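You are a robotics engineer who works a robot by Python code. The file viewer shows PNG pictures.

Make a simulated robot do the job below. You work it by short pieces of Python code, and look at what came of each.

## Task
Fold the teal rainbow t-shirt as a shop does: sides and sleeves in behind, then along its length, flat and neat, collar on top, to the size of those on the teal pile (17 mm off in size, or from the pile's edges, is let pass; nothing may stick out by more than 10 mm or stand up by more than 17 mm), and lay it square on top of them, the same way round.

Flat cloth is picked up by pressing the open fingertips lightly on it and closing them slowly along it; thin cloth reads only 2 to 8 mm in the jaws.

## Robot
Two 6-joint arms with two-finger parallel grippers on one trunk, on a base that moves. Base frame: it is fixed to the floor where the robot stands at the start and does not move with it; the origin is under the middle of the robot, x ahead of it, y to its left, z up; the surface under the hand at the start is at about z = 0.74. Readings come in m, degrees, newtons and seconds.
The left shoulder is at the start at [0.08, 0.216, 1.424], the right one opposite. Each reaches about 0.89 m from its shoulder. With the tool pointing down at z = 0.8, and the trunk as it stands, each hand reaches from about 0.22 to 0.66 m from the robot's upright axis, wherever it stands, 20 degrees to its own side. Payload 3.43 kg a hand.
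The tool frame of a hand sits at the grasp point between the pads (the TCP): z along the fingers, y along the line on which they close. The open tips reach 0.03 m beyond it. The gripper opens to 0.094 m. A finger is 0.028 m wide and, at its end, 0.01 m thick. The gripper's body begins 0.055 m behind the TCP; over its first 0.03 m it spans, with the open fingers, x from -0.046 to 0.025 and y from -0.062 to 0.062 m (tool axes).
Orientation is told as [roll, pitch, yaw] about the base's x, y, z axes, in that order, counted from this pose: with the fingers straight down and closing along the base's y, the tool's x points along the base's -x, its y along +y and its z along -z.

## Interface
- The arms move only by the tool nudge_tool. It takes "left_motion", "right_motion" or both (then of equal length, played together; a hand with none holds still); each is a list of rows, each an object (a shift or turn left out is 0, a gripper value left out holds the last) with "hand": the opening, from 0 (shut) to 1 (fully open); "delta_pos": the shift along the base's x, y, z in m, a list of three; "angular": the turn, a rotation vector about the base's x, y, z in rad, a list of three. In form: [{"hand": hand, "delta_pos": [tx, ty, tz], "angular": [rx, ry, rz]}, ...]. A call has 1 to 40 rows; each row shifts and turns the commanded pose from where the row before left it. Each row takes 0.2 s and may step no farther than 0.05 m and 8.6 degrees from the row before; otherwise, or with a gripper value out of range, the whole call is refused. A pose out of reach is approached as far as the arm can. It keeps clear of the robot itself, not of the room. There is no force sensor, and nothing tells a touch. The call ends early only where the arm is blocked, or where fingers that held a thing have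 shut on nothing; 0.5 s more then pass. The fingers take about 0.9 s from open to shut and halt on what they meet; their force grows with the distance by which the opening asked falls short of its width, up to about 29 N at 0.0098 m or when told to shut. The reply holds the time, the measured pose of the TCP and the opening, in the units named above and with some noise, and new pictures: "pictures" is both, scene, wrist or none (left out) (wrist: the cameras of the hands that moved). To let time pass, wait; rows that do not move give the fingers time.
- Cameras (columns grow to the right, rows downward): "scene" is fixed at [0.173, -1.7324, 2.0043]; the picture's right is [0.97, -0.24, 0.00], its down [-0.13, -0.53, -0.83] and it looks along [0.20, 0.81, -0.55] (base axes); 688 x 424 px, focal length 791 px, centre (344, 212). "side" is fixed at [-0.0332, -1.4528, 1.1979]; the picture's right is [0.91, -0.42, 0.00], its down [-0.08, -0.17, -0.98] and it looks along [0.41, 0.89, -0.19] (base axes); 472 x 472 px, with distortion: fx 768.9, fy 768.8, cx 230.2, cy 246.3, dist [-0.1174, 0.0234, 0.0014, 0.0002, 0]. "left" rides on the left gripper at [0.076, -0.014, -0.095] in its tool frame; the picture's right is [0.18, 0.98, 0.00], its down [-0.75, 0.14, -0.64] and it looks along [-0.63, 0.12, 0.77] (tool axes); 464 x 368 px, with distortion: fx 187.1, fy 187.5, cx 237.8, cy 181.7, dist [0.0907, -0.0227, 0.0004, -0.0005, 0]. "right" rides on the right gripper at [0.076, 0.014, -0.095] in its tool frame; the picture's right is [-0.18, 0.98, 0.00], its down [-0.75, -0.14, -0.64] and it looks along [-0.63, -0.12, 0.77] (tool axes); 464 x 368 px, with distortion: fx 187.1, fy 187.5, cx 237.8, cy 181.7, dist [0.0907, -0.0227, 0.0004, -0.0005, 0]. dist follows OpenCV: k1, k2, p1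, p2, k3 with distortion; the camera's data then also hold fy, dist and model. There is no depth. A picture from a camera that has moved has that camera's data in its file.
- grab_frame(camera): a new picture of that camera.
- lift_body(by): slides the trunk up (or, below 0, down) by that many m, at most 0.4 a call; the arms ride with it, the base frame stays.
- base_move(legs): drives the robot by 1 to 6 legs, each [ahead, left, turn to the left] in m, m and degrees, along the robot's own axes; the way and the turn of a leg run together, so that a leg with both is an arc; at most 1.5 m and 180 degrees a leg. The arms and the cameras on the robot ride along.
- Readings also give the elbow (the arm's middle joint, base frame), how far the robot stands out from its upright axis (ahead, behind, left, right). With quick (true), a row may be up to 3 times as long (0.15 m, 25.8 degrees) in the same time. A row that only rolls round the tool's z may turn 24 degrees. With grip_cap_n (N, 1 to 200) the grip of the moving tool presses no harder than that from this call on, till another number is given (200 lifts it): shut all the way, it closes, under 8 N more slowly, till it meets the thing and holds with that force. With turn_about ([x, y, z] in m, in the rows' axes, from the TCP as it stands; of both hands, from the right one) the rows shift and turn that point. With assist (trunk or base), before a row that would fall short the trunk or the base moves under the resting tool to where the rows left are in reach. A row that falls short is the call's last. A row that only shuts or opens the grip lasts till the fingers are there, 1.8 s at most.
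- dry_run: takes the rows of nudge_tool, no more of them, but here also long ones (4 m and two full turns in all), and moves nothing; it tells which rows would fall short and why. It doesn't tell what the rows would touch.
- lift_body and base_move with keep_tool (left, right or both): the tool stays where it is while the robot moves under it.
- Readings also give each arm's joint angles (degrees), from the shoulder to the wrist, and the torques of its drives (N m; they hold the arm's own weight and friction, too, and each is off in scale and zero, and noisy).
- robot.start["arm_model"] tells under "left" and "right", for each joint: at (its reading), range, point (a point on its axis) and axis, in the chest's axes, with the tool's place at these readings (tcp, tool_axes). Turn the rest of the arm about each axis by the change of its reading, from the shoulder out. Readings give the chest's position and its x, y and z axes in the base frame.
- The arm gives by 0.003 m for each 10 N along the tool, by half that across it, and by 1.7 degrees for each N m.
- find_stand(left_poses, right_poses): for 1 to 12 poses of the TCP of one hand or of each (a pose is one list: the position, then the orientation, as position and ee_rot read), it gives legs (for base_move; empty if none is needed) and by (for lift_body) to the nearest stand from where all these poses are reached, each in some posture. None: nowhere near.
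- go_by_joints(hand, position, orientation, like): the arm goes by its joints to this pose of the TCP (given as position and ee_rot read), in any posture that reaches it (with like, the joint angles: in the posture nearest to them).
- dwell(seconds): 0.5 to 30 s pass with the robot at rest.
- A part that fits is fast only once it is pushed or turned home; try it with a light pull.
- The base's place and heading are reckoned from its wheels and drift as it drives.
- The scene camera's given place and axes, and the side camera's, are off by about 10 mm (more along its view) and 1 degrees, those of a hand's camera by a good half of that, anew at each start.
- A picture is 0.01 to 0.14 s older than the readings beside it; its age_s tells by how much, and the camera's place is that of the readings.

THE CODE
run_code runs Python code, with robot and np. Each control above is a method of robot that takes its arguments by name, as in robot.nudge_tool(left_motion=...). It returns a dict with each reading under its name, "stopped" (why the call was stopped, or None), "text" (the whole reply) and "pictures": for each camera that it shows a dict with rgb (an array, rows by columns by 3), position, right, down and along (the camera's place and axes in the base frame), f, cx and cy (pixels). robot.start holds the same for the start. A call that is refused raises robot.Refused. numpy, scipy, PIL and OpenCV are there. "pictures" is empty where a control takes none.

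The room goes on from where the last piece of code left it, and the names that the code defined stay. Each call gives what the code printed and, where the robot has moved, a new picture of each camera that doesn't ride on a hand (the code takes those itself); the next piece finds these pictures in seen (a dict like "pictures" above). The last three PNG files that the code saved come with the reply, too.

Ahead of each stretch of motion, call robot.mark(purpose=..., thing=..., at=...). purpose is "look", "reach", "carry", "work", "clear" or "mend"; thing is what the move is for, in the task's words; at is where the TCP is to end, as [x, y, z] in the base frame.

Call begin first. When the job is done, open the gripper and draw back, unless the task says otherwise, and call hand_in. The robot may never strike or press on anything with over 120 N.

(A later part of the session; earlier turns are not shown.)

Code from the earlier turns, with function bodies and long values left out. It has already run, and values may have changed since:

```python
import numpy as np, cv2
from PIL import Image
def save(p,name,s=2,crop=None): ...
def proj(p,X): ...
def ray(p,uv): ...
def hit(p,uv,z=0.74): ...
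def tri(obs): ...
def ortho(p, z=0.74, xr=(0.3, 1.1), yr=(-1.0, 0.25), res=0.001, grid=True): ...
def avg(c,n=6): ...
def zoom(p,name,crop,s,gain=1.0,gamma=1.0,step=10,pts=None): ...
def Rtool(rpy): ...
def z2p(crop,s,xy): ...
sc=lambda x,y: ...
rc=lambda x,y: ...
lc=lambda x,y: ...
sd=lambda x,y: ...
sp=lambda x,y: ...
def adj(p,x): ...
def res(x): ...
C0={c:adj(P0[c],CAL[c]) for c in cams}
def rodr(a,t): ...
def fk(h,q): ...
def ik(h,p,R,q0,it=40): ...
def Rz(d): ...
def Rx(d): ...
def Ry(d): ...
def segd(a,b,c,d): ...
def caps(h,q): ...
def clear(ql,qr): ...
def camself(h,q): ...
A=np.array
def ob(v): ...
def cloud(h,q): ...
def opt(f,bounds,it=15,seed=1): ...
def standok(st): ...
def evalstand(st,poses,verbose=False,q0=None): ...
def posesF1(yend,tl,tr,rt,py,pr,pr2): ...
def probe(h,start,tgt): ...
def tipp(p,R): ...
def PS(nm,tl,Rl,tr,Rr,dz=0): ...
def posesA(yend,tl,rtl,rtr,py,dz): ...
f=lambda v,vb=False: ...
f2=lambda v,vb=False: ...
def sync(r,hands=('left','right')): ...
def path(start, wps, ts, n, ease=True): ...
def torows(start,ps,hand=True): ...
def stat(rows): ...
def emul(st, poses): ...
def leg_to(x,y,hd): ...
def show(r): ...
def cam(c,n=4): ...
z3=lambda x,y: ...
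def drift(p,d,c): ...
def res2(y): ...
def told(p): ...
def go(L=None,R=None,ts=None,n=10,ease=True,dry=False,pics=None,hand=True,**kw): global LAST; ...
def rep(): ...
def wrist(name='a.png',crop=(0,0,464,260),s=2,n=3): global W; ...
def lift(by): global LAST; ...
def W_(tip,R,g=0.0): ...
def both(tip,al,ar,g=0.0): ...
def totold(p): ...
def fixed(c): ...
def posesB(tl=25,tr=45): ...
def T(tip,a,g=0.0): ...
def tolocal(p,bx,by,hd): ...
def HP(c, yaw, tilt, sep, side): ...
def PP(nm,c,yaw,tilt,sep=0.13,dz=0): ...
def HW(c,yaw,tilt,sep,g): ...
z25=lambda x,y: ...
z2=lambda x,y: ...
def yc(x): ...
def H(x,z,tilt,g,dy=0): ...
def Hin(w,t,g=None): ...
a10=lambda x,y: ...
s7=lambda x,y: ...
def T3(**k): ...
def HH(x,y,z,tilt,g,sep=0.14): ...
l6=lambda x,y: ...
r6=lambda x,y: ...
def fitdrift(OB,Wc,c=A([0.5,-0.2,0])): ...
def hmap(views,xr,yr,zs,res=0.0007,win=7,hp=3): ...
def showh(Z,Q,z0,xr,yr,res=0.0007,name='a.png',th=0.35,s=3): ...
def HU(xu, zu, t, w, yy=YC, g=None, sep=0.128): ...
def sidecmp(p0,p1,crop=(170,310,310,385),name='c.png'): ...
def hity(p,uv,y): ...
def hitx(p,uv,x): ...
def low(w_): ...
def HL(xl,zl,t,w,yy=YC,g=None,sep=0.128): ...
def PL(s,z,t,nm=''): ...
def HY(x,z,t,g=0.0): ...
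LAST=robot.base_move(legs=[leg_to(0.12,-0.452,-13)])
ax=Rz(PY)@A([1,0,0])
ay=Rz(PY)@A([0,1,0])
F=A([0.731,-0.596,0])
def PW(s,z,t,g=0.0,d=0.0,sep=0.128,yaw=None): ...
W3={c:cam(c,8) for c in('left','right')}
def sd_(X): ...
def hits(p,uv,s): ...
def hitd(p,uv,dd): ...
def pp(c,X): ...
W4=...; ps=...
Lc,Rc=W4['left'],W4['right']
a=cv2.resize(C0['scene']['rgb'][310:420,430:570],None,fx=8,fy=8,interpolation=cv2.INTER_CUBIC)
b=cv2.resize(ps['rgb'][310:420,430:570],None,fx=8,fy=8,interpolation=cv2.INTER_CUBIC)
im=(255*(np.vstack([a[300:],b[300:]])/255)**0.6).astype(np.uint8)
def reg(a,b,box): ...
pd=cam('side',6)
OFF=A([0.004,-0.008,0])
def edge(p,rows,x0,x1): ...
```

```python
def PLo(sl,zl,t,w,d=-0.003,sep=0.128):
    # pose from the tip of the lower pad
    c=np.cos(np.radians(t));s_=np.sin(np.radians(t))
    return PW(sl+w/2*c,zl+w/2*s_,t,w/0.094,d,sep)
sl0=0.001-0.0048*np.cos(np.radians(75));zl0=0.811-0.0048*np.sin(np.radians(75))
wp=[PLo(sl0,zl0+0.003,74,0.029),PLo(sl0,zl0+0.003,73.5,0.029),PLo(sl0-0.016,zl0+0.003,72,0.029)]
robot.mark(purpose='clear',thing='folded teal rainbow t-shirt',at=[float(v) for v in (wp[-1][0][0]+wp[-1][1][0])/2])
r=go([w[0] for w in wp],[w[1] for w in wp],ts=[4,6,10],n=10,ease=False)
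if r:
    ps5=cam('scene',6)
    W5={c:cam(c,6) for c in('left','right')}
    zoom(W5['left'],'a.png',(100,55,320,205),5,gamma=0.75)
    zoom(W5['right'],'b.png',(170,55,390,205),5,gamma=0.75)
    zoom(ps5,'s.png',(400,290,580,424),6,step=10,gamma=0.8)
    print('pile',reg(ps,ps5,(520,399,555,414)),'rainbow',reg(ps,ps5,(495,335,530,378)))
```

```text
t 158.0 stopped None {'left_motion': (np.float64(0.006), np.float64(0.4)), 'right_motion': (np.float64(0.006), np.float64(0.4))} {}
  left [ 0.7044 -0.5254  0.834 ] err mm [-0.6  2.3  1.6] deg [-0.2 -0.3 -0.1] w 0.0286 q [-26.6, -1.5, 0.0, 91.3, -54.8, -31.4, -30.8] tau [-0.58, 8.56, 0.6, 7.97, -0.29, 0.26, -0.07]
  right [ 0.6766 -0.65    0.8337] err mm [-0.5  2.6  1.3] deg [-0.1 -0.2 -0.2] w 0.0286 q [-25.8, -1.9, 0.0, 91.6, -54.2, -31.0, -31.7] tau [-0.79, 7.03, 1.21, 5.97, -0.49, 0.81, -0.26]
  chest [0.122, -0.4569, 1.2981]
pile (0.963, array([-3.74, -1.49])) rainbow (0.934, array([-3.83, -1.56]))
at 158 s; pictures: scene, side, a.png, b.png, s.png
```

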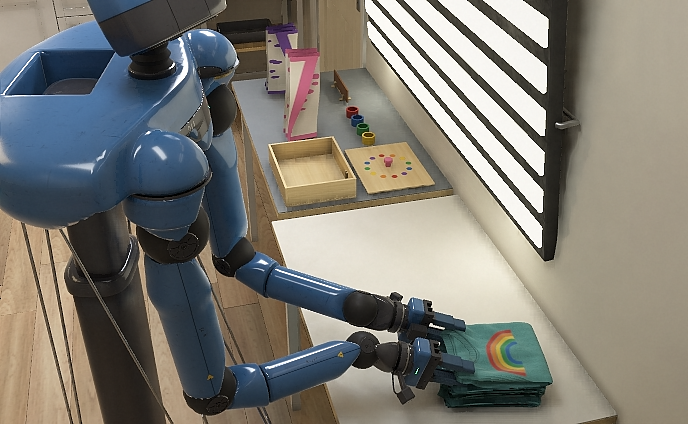

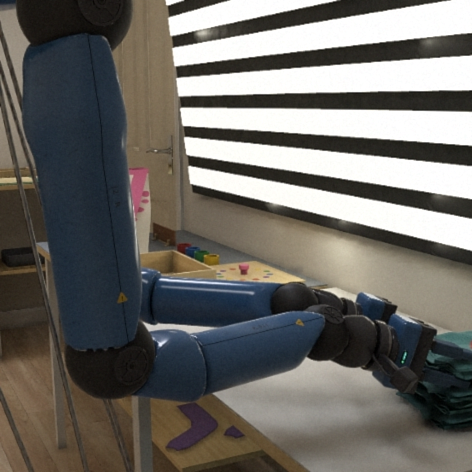

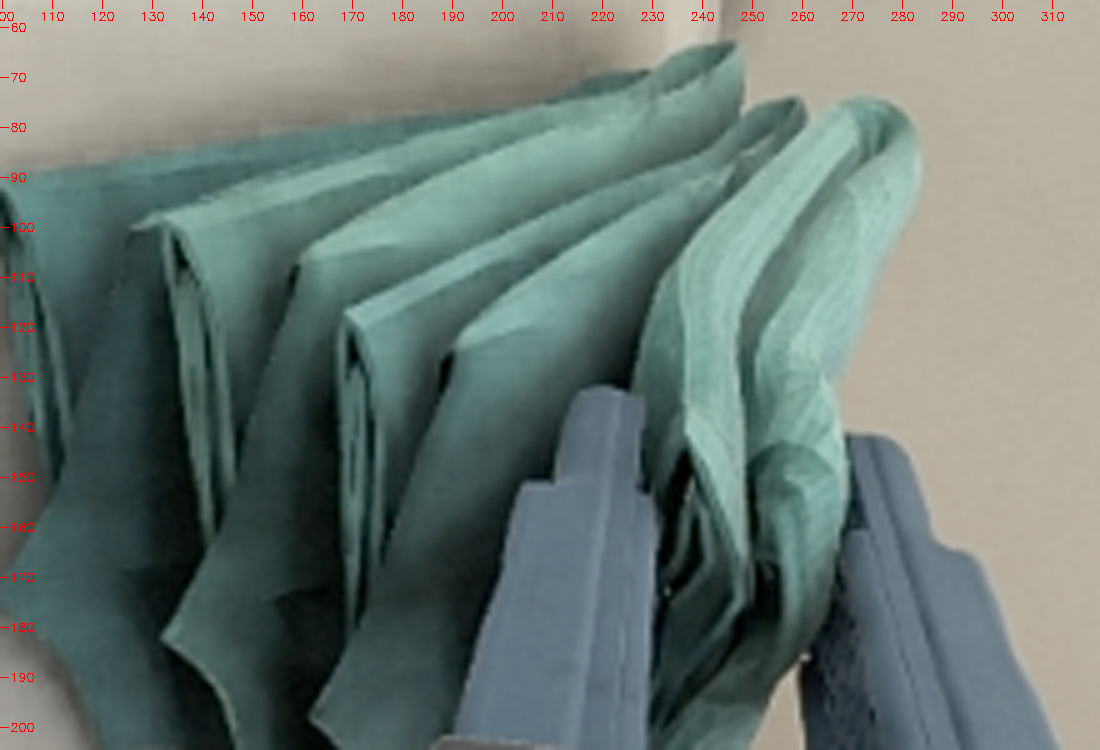

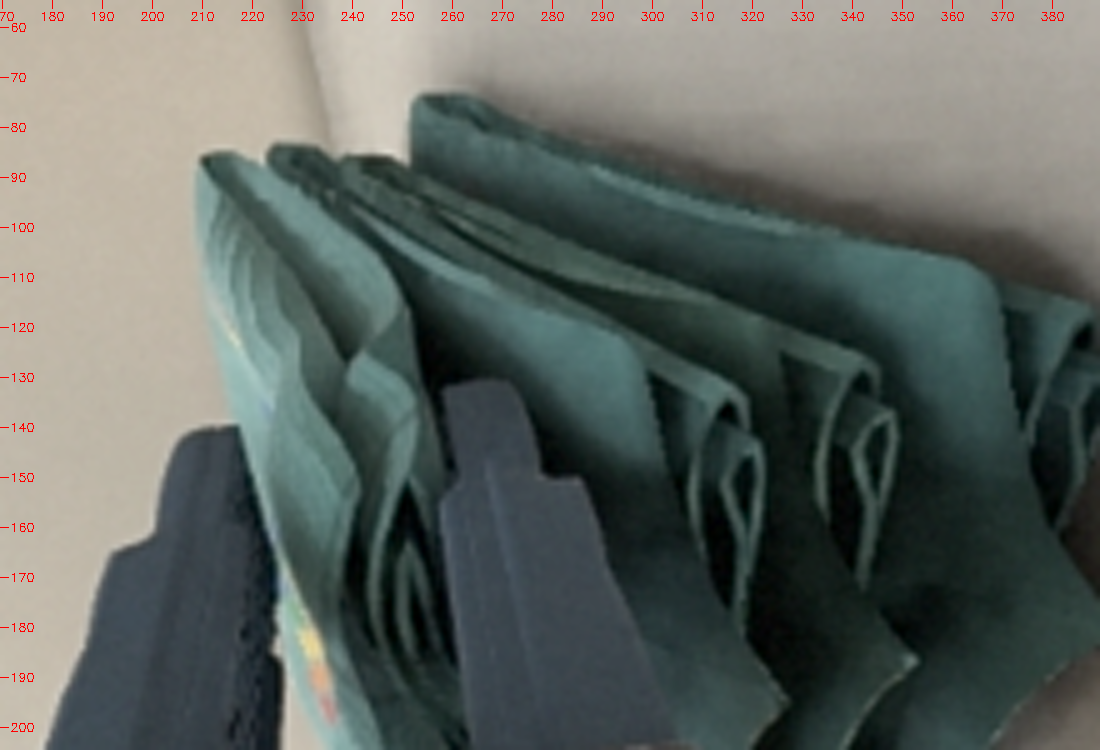

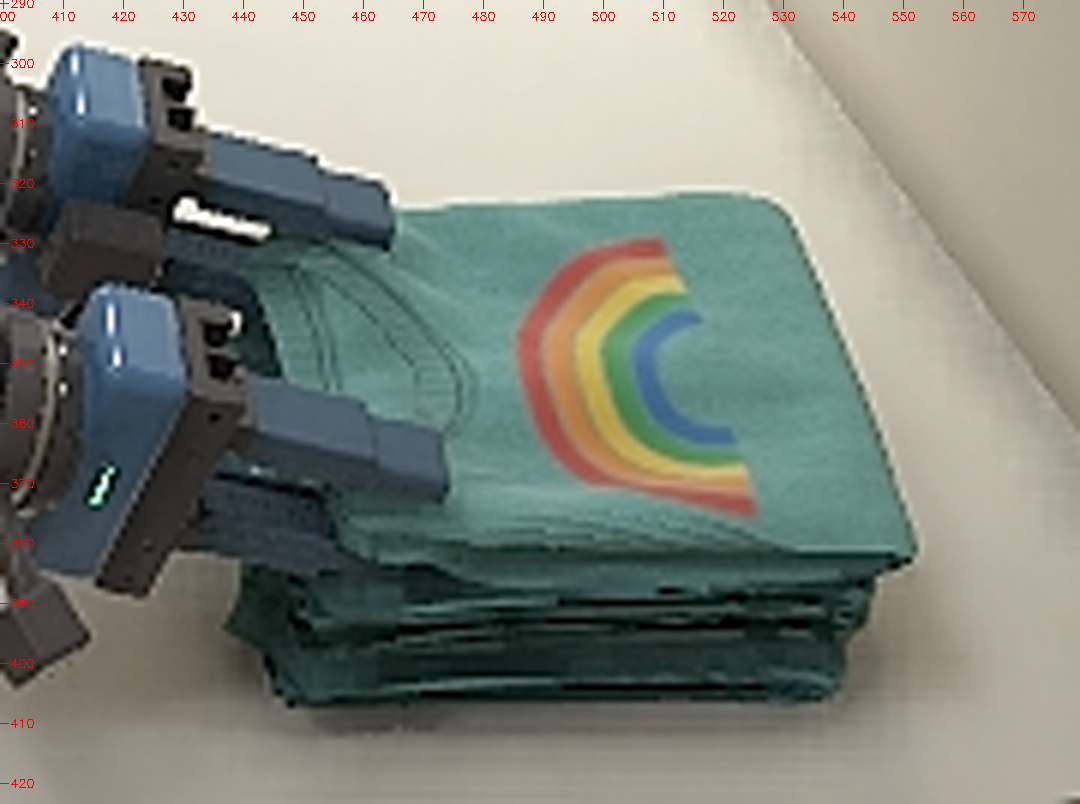

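```python
for h,pts in(('left',[(213,133),(211,150),(204,151),(199,172),(190,202),(228,134),(230,202)]),('right',[(273,131.5),(277.5,149),(286,150.5),(292,171),(302,203),(258,132),(262.5,203)])):
    p=W5[h];Rt=Rtool(LAST[h+'_ee_rot']);t=A(LAST[h+'_position'])
    for uv in pts:
        d=Rt.T@ray(p,A(uv,float));o=Rt.T@(p['position']-t)
        X=o+d*(0.014-o[0])/d[0]
        print(h,uv,np.round(X,4),sd_(t+Rt@X))
print('pile L',reg(ps,ps5,(445,398,470,412)),'pile mid',reg(ps,ps5,(480,399,520,412)))
# packet underside near its far corners and along the side
Lc,Rc=W5['left'],W5['right']
for uv in((264,76),(252,88),(238,102),(230,116)): print('L under',uv,hitd(Lc,uv,0.085))
for uv in((220,86),(232,96),(246,108)): print('R under',uv,hitd(Rc,uv,-0.082))
```

```text
left (213, 133) [ 0.014  -0.0257  0.025 ] [-0.0253  0.077   0.8019]
left (211, 150) [ 0.014  -0.0246  0.0024] [-0.0465  0.0771  0.8098]
left (204, 151) [ 0.014  -0.0285  0.    ] [-0.05    0.0771  0.8068]
left (199, 172) [ 0.014  -0.0282 -0.0205] [-0.0695  0.0771  0.8134]
left (190, 202) [ 0.014  -0.0285 -0.0416] [-0.0897  0.0772  0.8195]
left (228, 134) [ 0.014  -0.0153  0.0276] [-0.0197  0.077   0.811 ]
left (230, 202) [ 0.014  -0.0116 -0.0387] [-0.0817  0.0772  0.8347]
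right (273, 131.5) [0.014  0.0251 0.0284] [-0.022  -0.0787  0.8011]
right (277.5, 149) [0.014  0.0247 0.0052] [-0.0439 -0.0786  0.8086]
right (286, 150.5) [0.014  0.0291 0.0021] [-0.0482 -0.0786  0.8053]
right (292, 171) [ 0.014   0.0285 -0.0175] [-0.0667 -0.0785  0.812 ]
right (302, 203) [ 0.014   0.0279 -0.0394] [-0.0874 -0.0784  0.8192]
right (258, 132) [0.014  0.015  0.0316] [-0.0158 -0.0787  0.8098]
right (262.5, 203) [ 0.014   0.0117 -0.0368] [-0.08   -0.0784  0.8339]
pile L (0.943, array([-2.63,  0.32])) pile mid (0.933, array([-2.7, -0.7]))
L under (264, 76) [0.1659 0.085  0.7969]
L under (252, 88) [0.0853 0.085  0.7998]
L under (238, 102) [0.0272 0.085  0.802 ]
L under (230, 116) [-0.0077  0.085   0.8069]
R under (220, 86) [ 0.1236 -0.082   0.8044]
R under (232, 96) [ 0.0707 -0.082   0.8037]
R under (246, 108) [ 0.0265 -0.082   0.8036]
at 158 s; pictures: none, as the robot has not moved
```

```python
wp=[PLo(sl0-0.016,zl0+0.009,69,0.036),PLo(sl0-0.018,zl0+0.0095,68,0.036),PLo(sl0-0.036,zl0+0.009,67,0.036)]
robot.mark(purpose='clear',thing='folded teal rainbow t-shirt',at=[float(v) for v in (wp[-1][0][0]+wp[-1][1][0])/2])
r=go([w[0] for w in wp],[w[1] for w in wp],ts=[3,5,9],n=9,ease=False)
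if r:
    ps6=cam('scene',6)
    W6={c:cam(c,6) for c in('left','right')}
    zoom(W6['left'],'a.png',(100,55,320,205),5,gamma=0.75)
    zoom(W6['right'],'b.png',(170,55,390,205),5,gamma=0.75)
    zoom(ps6,'s.png',(400,290,580,424),6,step=10,gamma=0.8)
    print('pile',reg(ps5,ps6,(515,398,550,413)),reg(ps5,ps6,(442,398,470,412)),'rainbow',reg(ps5,ps6,(492,333,527,376)))
```

```text
t 160.4 stopped None {'left_motion': (np.float64(0.006), np.float64(1.2)), 'right_motion': (np.float64(0.006), np.float64(1.2))} {}
  left [ 0.6885 -0.5225  0.8452] err mm [-0.4  1.6  1.5] deg [-0.  -0.1 -0.1] w 0.0359 q [-27.6, -3.2, 0.0, 98.2, -43.0, -38.7, -42.6] tau [-0.03, 9.27, 1.26, 8.55, -0.49, 0.71, 0.07]
  right [ 0.6605 -0.6469  0.8444] err mm [-0.4  2.1  0.7] deg [-0.1 -0.4 -0.2] w 0.0367 q [-26.5, -3.8, 0.0, 98.5, -42.5, -37.8, -43.2] tau [-0.74, 6.75, 1.34, 5.57, -0.46, 1.15, -0.35]
  chest [0.1222, -0.457, 1.2981]
pile (0.999, array([ 0.02, -0.01])) (0.994, array([-0.03, -0.06])) rainbow (0.972, array([-0.12, -0.39]))
at 160 s; pictures: scene, side, a.png, b.png, s.png
```

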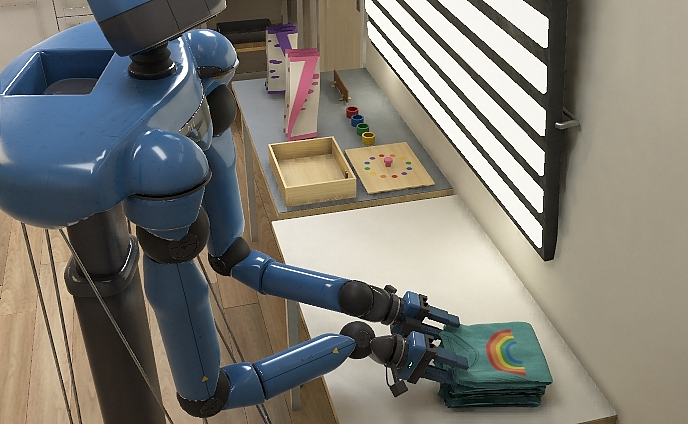

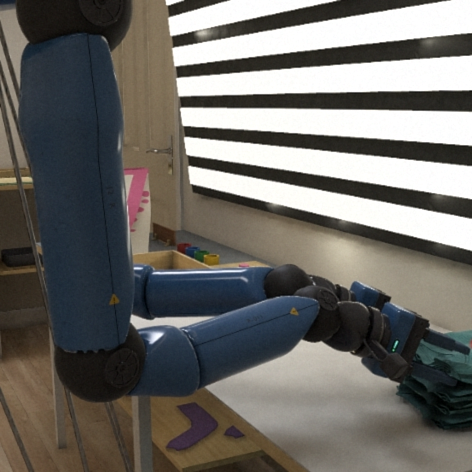

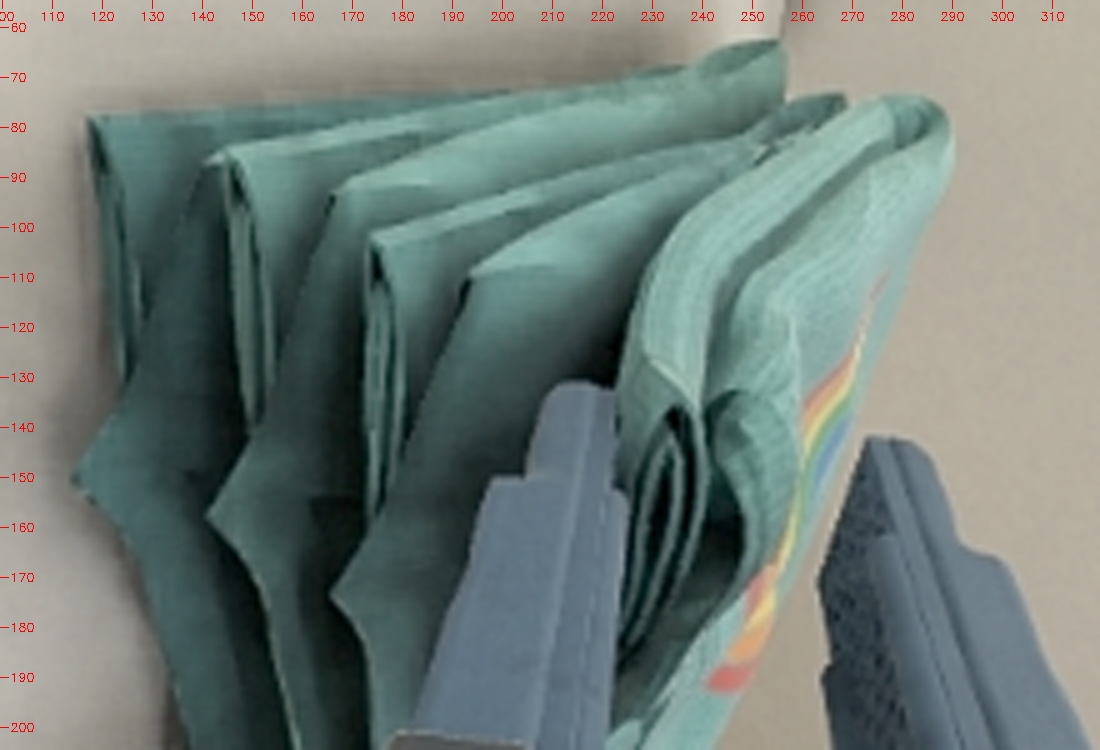

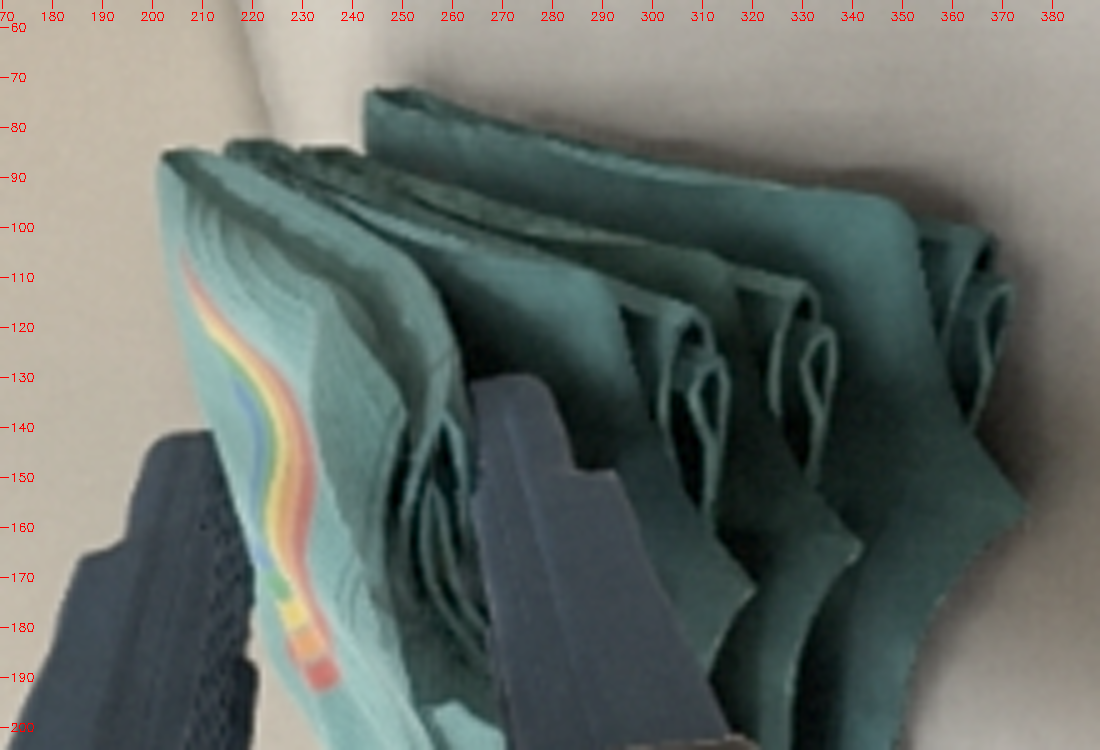

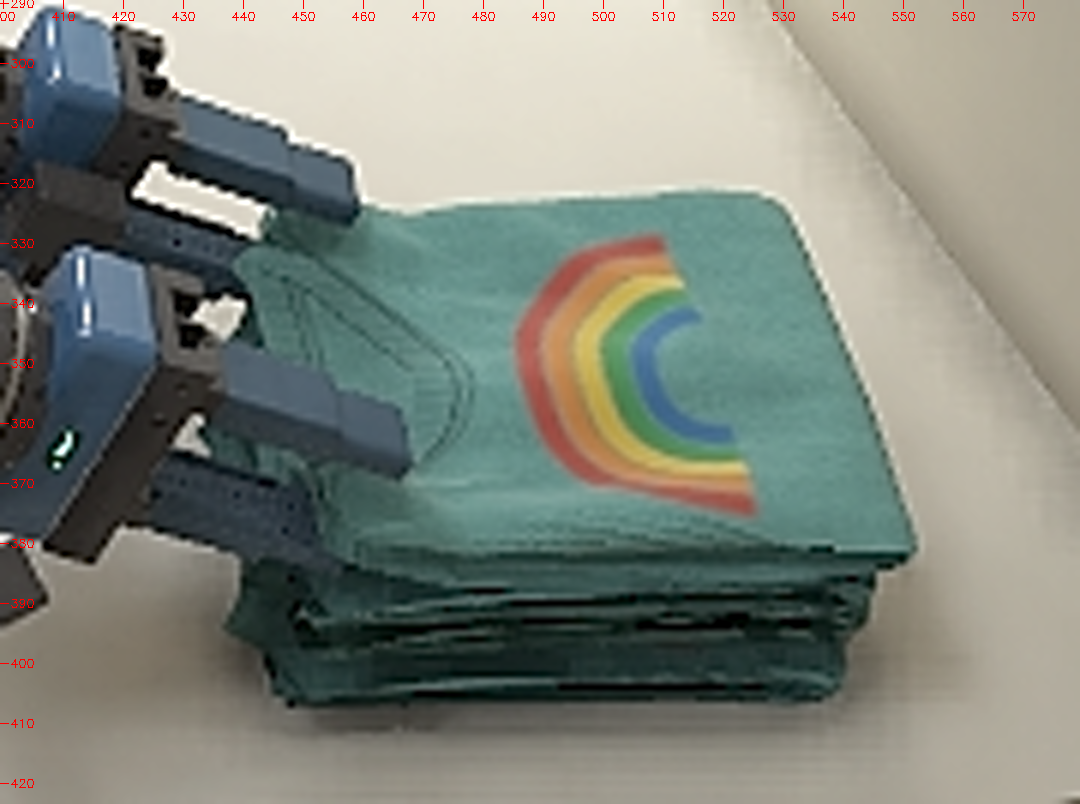

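```python
wp=[PLo(sl0-0.060,zl0+0.009,66,0.036),PLo(sl0-0.084,zl0+0.011,64,0.038),PW(-0.095,0.865,54,0.45,sep=0.135),PW(-0.06,0.905,42,0.5,sep=0.14)]
robot.mark(purpose='clear',thing='folded teal rainbow t-shirt',at=[float(v) for v in (wp[-1][0][0]+wp[-1][1][0])/2])
r=go([w[0] for w in wp],[w[1] for w in wp],ts=[4,7,10,13],n=14,ease=False)
if r:
    ps7=cam('scene',8);pd7=cam('side',8)
    W7={c:cam(c,8) for c in('left','right')}
    Image.fromarray(np.vstack([cv2.resize(W7[c]['rgb'][0:220,60:420],None,fx=3,fy=3,interpolation=cv2.INTER_CUBIC) for c in W7])).save('a.png')
    zoom(ps7,'s.png',(420,300,570,424),7,step=10,gamma=0.8)
    zoom(pd7,'d.png',(380,310,472,440),7,step=10,gamma=0.7)
    print('pile',reg(ps6,ps7,(515,398,550,413)),reg(ps6,ps7,(442,398,470,412)),'rainbow',reg(ps6,ps7,(492,333,527,376)))
```

```text
t 164.3 stopped None {'left_motion': (np.float64(0.024), np.float64(3.9)), 'right_motion': (np.float64(0.024), np.float64(3.9))} {}
  left [ 0.6673 -0.5082  0.9272] err mm [-0.8  2.  -0.1] deg [0. 0. 0.] w 0.046 q [-24.2, 5.2, 0.0, 117.2, -16.1, -83.2, -69.6] tau [-0.34, 10.16, 0.93, 7.78, -0.29, 0.78, -0.01]
  right [ 0.6365 -0.6445  0.929 ] err mm [-1.1  2.3  1.7] deg [-0.   0.   0.2] w 0.0458 q [-23.9, 5.2, 0.0, 117.6, -15.7, -83.5, -70.1] tau [-0.9, 7.23, 1.1, 5.44, -0.31, 1.13, -0.32]
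  chest [0.1218, -0.4568, 1.2981]
pile (1.0, array([-0.01,  0.  ])) (0.963, array([0.28, 0.03])) rainbow (0.989, array([-0.21, -0.  ]))
at 164 s; pictures: scene, side, a.png, s.png, d.png
```

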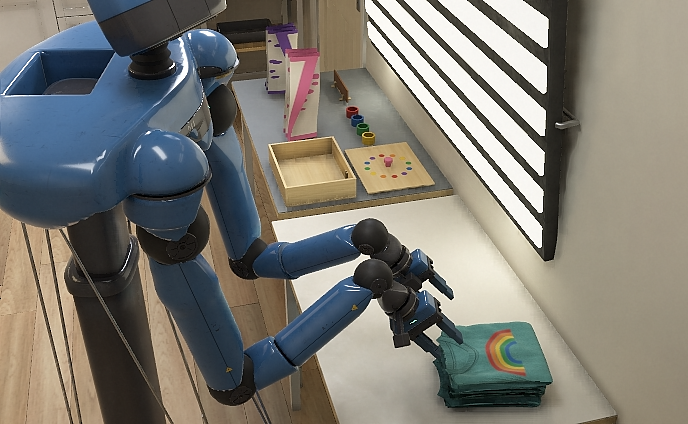

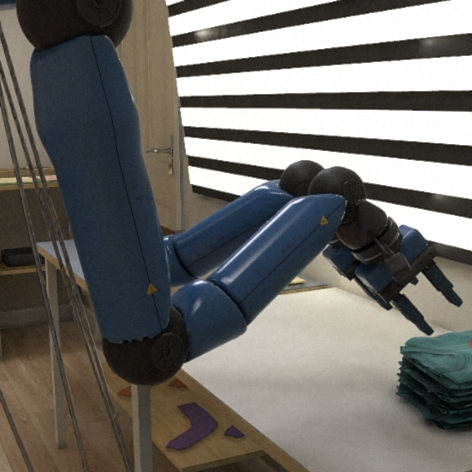

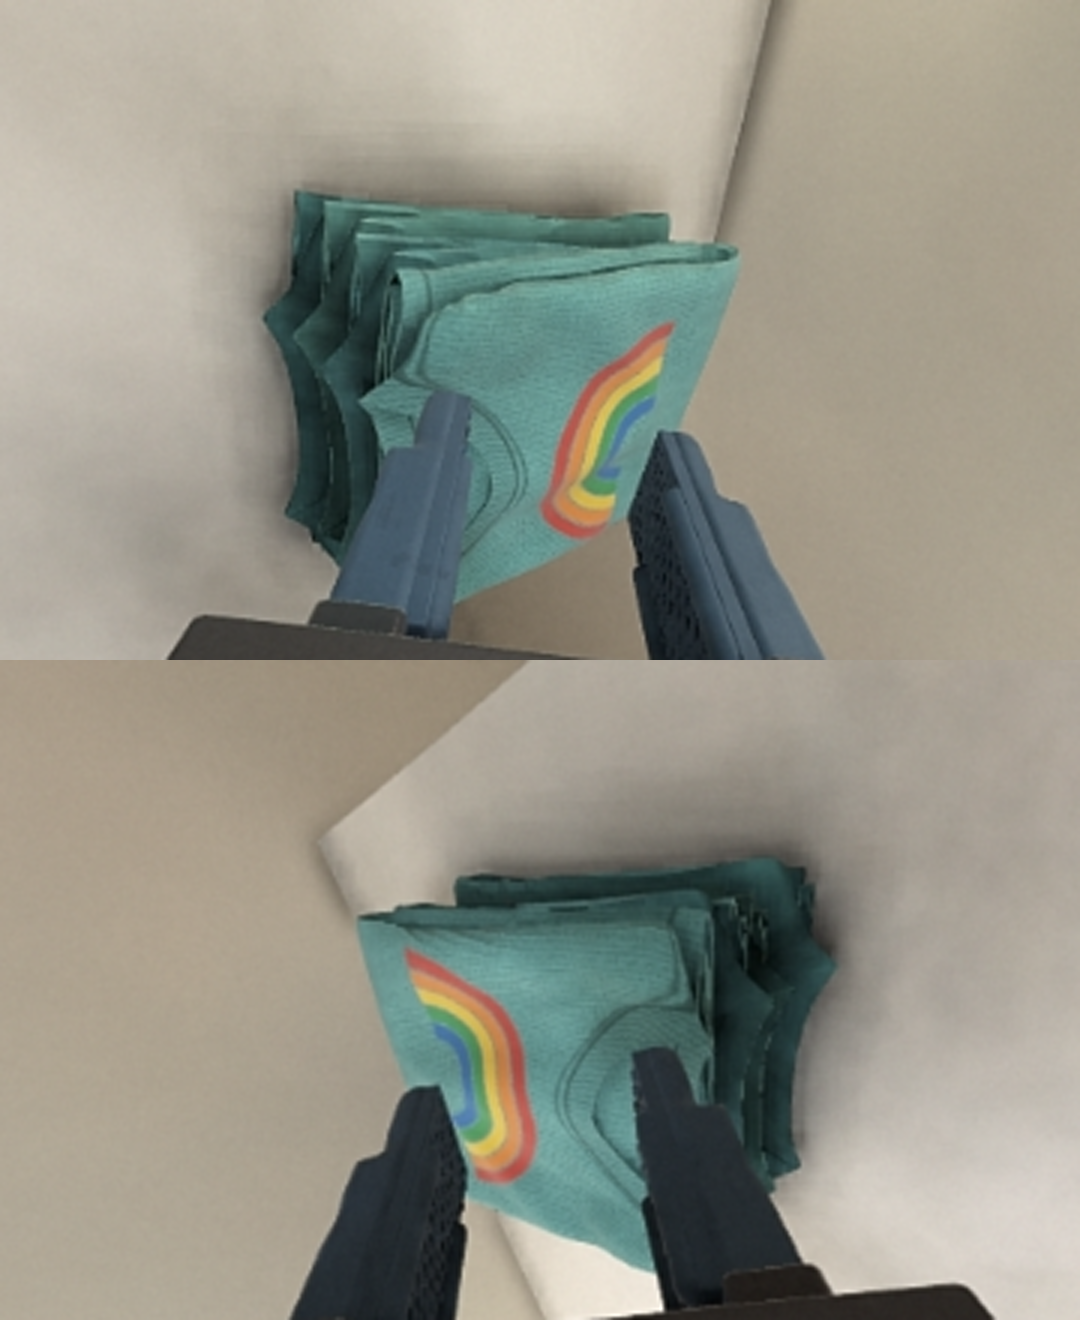

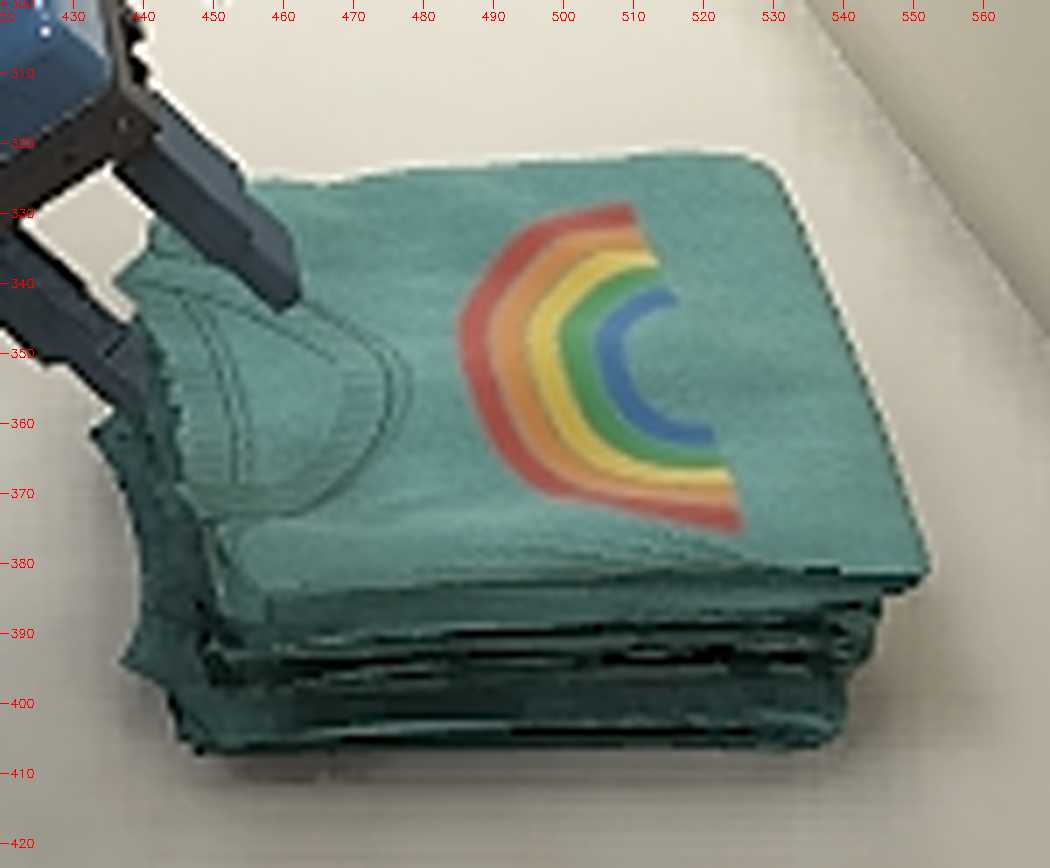

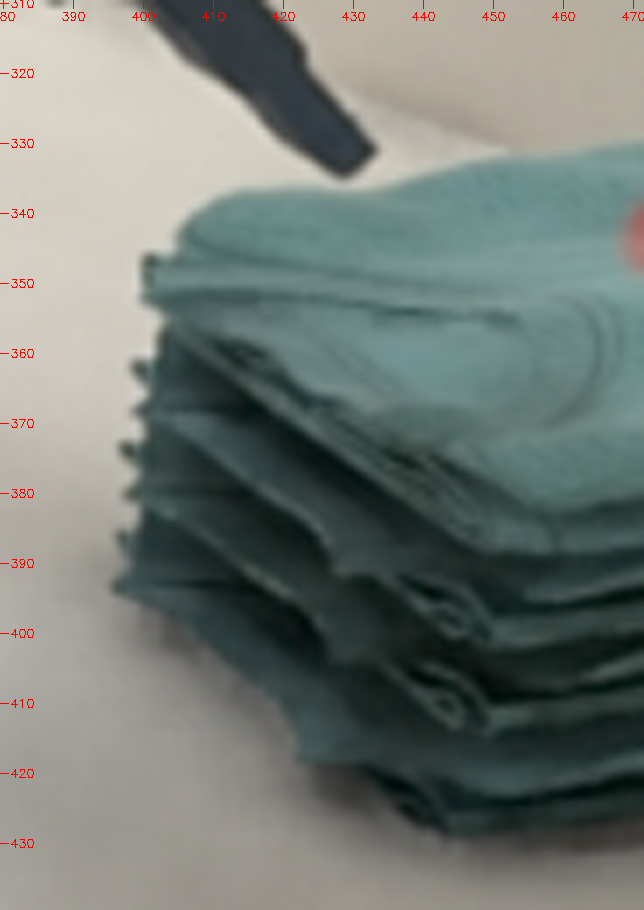

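```python
zoom(W7['left'],'a.png',(140,55,320,205),6,gamma=0.8)
zoom(W7['right'],'b.png',(170,55,350,215),6,gamma=0.8)
xr=(0.64,0.93);yr=(-0.74,-0.47)
Z,Q=hmap([W7['left'],W7['right']],xr,yr,np.arange(0.795,0.845,0.001))
showh(Z,Q,0.80,xr,yr,name='h.png',th=0.25,s=2)
```

```text
at 164 s; pictures: a.png, b.png, h.png
```

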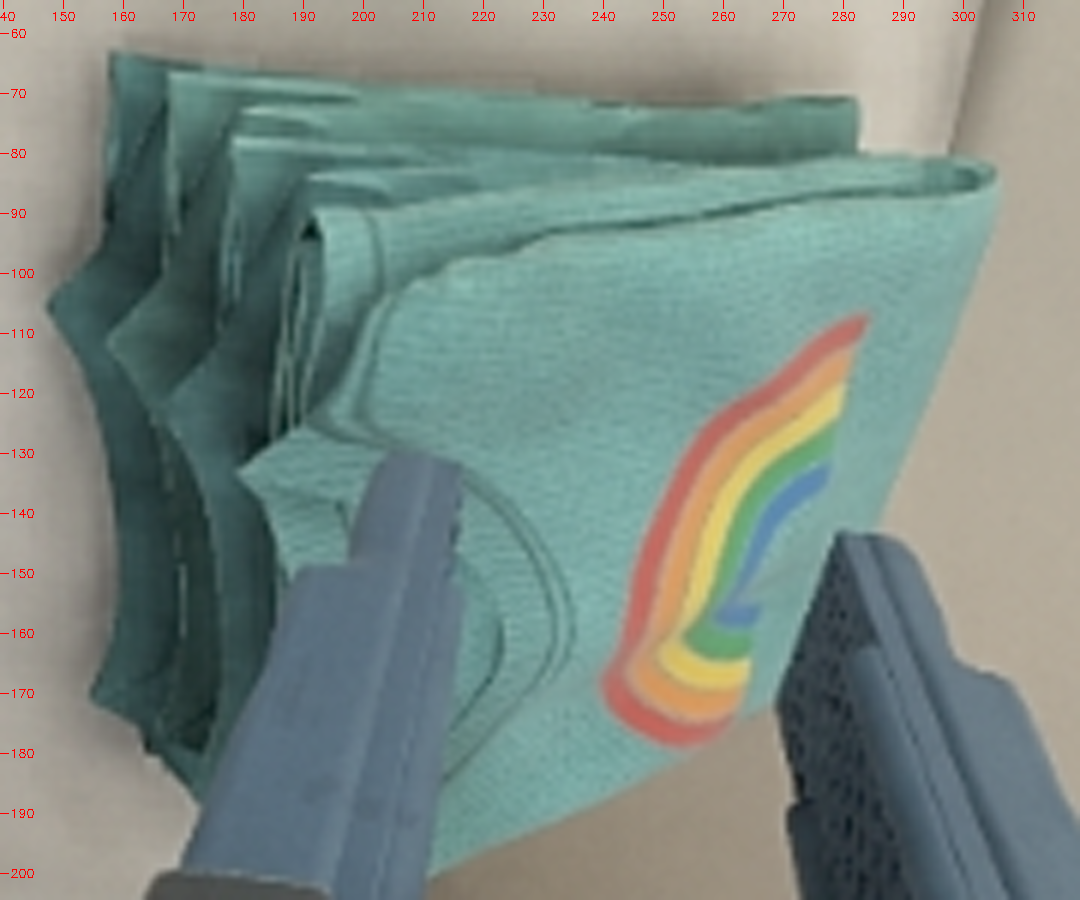

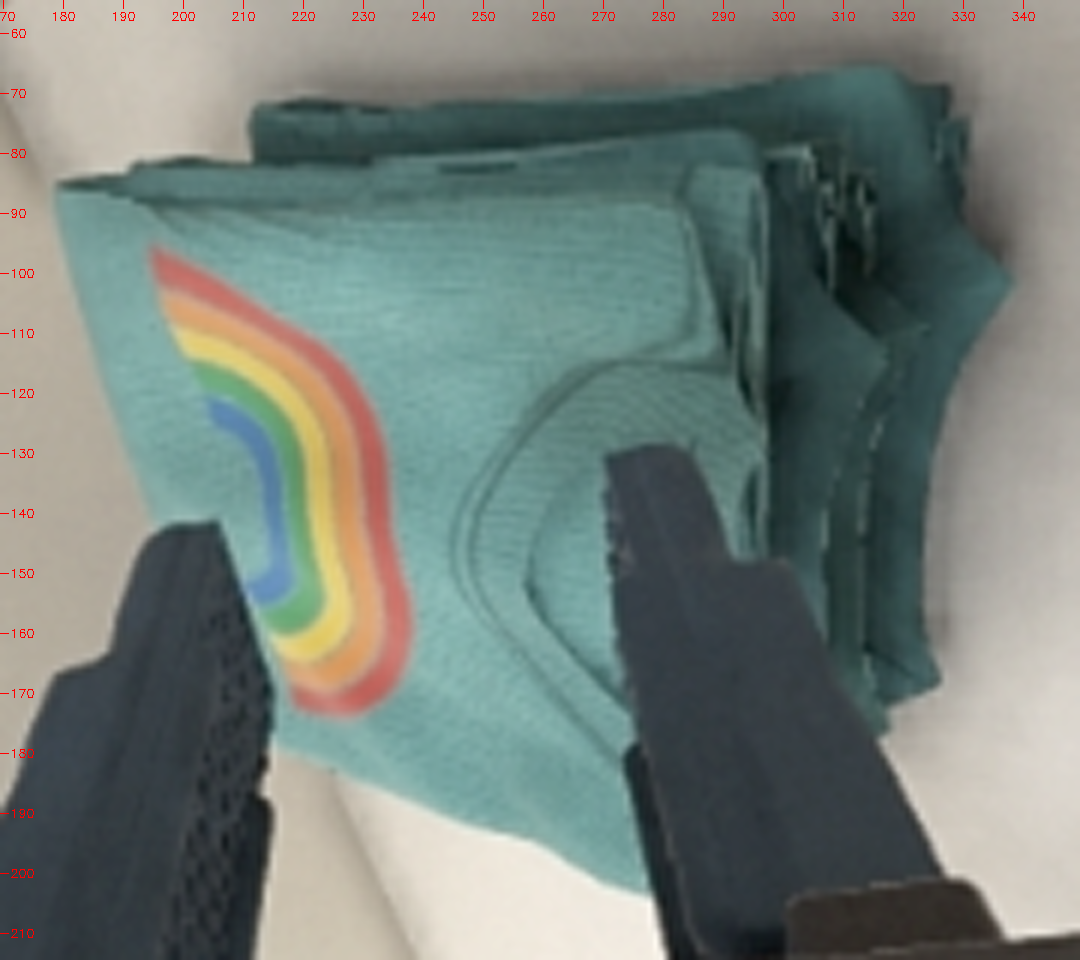

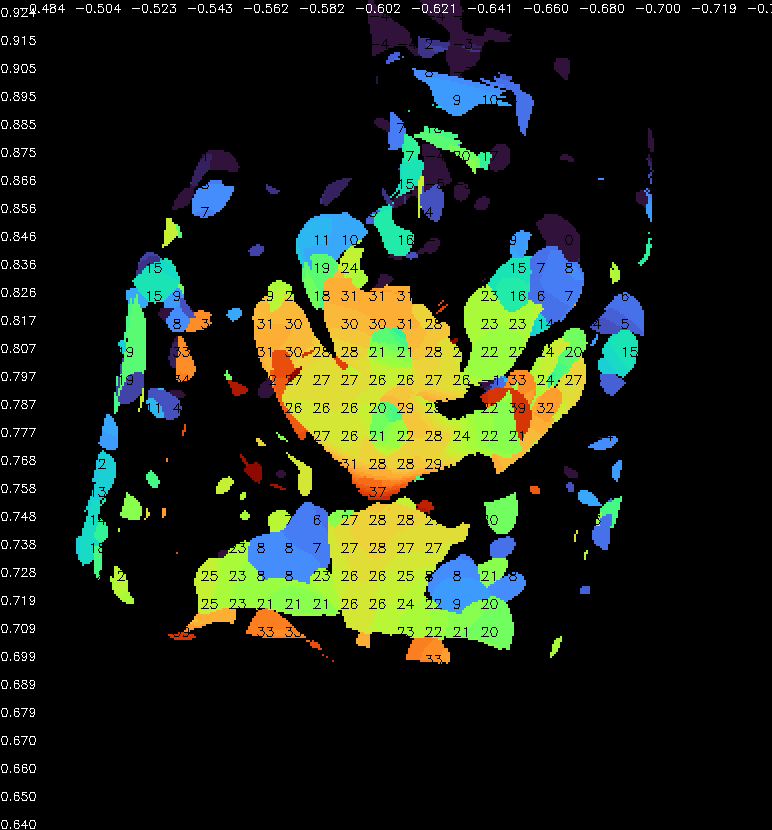

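```python
Wc=dict(W7);Wc['scene']=ps7;Wc['side']=pd7
OB={'rbL':dict(left=(284.2,106.7),right=(218.5,172),scene=(509.3,328.4)),
    'rbR':dict(left=(260.5,176),right=(194.3,95.3),scene=(525.6,375.6)),
    'blLi':dict(left=(277,135.6),right=(210.3,151),scene=(516.2,342.8)),
    'blRi':dict(left=(265.8,155.3),right=(205,125),scene=(521,360.2)),
    'tipL':dict(left=(178.5,133),scene=(435.4,339),side=(399.5,352)),
    'pileTipR3':dict(left=(154.3,170),right=(338.3,101.3),scene=(436.6,394.2)),
    'pileTipL3':dict(left=(147,105.5),right=(326.2,168.3),scene=(432.2,361.5)),
    'neckV':dict(left=(223,164),right=(257.3,151.5))}
CV,dd=fitdrift(OB,Wc,c=A([0.78,-0.6,0]))
for n in OB: print(n,sd_(tri([(CV[k],A(v,float)) for k,v in OB[n].items()])[0]))
Z,Q=hmap([CV['left'],CV['right'],CV['scene']],xr,yr,np.arange(0.80,0.842,0.001))
showh(Z,Q,0.80,xr,yr,name='h.png',th=0.2,s=2)
```

```text
shift true->told [ 0.0041 -0.0046] 0.17 cost 5.3
  rbL [ 0.837  -0.5527  0.8303]
  rbR [ 0.8147 -0.6885  0.8243]
  blLi [ 0.8325 -0.5992  0.8307]
  blRi [ 0.8252 -0.6429  0.8222]
  tipL [ 0.6733 -0.5345  0.8165]
  pileTipR3 [ 0.6488 -0.6263  0.7479]
  pileTipL3 [ 0.671  -0.5315  0.7495]
  neckV [ 0.7221 -0.6012  0.8262]
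rbL [0.0938 0.0654 0.8302]
rbR [ 0.1012 -0.072   0.8248]
blLi [0.0993 0.0191 0.8308]
blRi [ 0.1015 -0.0253  0.8222]
tipL [-0.0699  0.0478  0.8171]
pileTipR3 [-0.0734 -0.0475  0.7479]
pileTipL3 [-0.0725  0.05    0.7496]
neckV [-0.0076 -0.007   0.8262]
at 164 s; pictures: h.png
```

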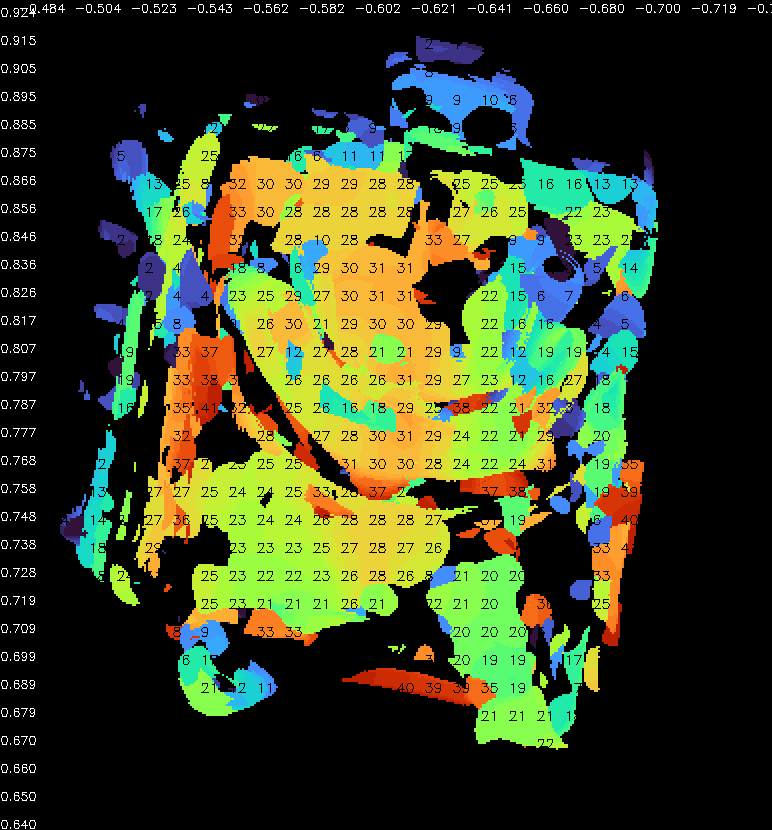

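```python
for nm,p,pts in(('W4',W4['left'],[(284,85),(285,93),(282,103),(277,116),(272,130),(268,139)]),('W5',W5['left'],[(282,80),(283,87),(280,96),(275,107),(271,119)]),('W6',W6['left'],[(289,78),(290,86),(286,97),(281,110),(277,121),(272,134)])):
    print(nm,sd_(p['position']))
    for uv in pts: print('  ',uv,hitd(p,uv,0.075),hitd(p,uv,0.06),hitd(p,uv,0.0))
# top views in the pile's own axes
def ortho2(p,z,sr=(-0.10,0.19),dr=(-0.12,0.12),res=0.0004):
    S,D=np.meshgrid(np.arange(sr[1],sr[0],-res),np.arange(dr[1],dr[0],-res),indexing='ij')
    X=F+S[...,None]*ax+D[...,None]*ay+A([0,0,z])
    uv=proj(p,X).astype(np.float32);im=cv2.remap(p['rgb'],uv[...,0],uv[...,1],cv2.INTER_CUBIC);o=im.copy()
    for s in np.arange(-0.08,0.19,0.02):
        r=int((sr[1]-s)/res);cv2.line(o,(0,r),(im.shape[1],r),(255,0,0),1)
        for t in(im,o):cv2.putText(t,'%.2f'%s,(2,r-2),0,0.4,(255,255,0),1)
    for d in np.arange(-0.1,0.11,0.02):
        c=int((dr[1]-d)/res);cv2.line(o,(c,0),(c,im.shape[0]),(255,0,0),1)
        for t in(im,o):cv2.putText(t,'%.2f'%d,(c-14,12),0,0.35,(255,255,0),1)
    return cv2.addWeighted(im,0.75,o,0.25,0)
Image.fromarray(np.hstack([ortho2(CV['left'],0.812),ortho2(CV['right'],0.812),ortho2(CV['scene'],0.812)])).save('a.png')
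Image.fromarray(np.hstack([ortho2(CV['left'],0.787),ortho2(CV['right'],0.787),ortho2(CV['scene'],0.787)])).save('b.png')
```

```text
W4 [-0.127   0.1365  0.8275]
   (284, 85) [0.2092 0.075  0.8256] [0.2912 0.06   0.8252] [0.6191 0.     0.8234]
   (285, 93) [0.1615 0.075  0.8305] [0.2318 0.06   0.8312] [ 0.5131 -0.      0.8341]
   (282, 103) [0.1114 0.075  0.8303] [0.1696 0.06   0.831 ] [0.4021 0.     0.8337]
   (277, 116) [0.0636 0.075  0.829 ] [0.1101 0.06   0.8294] [ 0.296 -0.     0.831]
   (272, 130) [0.027  0.075  0.8284] [0.0645 0.06   0.8286] [ 0.2147 -0.      0.8296]
   (268, 139) [0.0082 0.075  0.8275] [0.0412 0.06   0.8275] [0.1731 0.     0.8276]
W5 [-0.1394  0.1372  0.8453]
   (282, 80) [0.2317 0.075  0.8182] [0.3213 0.06   0.8117] [0.6794 0.     0.7856]
   (283, 87) [0.1826 0.075  0.8263] [0.2603 0.06   0.8217] [0.5711 0.     0.8034]
   (280, 96) [0.1283 0.075  0.8293] [0.1928 0.06   0.8255] [0.4511 0.     0.8101]
   (275, 107) [0.0783 0.075  0.8307] [0.1309 0.06   0.8272] [ 0.341  -0.      0.8131]
   (271, 119) [0.0397 0.075  0.833 ] [0.0829 0.06   0.8301] [ 0.2558 -0.      0.8183]
W6 [-0.1545  0.1365  0.8654]
   (289, 78) [0.2452 0.075  0.8109] [0.3428 0.06   0.7976] [0.7329 0.     0.7444]
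   (290, 86) [0.1824 0.075  0.8249] [0.2646 0.06   0.815 ] [0.5935 0.     0.7753]
   (286, 97) [0.1124 0.075  0.8329] [0.1775 0.06   0.825 ] [ 0.438  -0.      0.7932]
   (281, 110) [0.0557 0.075  0.8392] [0.107  0.06   0.8328] [0.3121 0.     0.8071]
   (277, 121) [0.0212 0.075  0.8432] [0.0641 0.06   0.8377] [ 0.2357 -0.      0.816 ]
   (272, 134) [-0.0098  0.075   0.8465] [0.0256 0.06   0.8419] [ 0.1668 -0.      0.8235]
at 164 s; pictures: a.png, b.png
```

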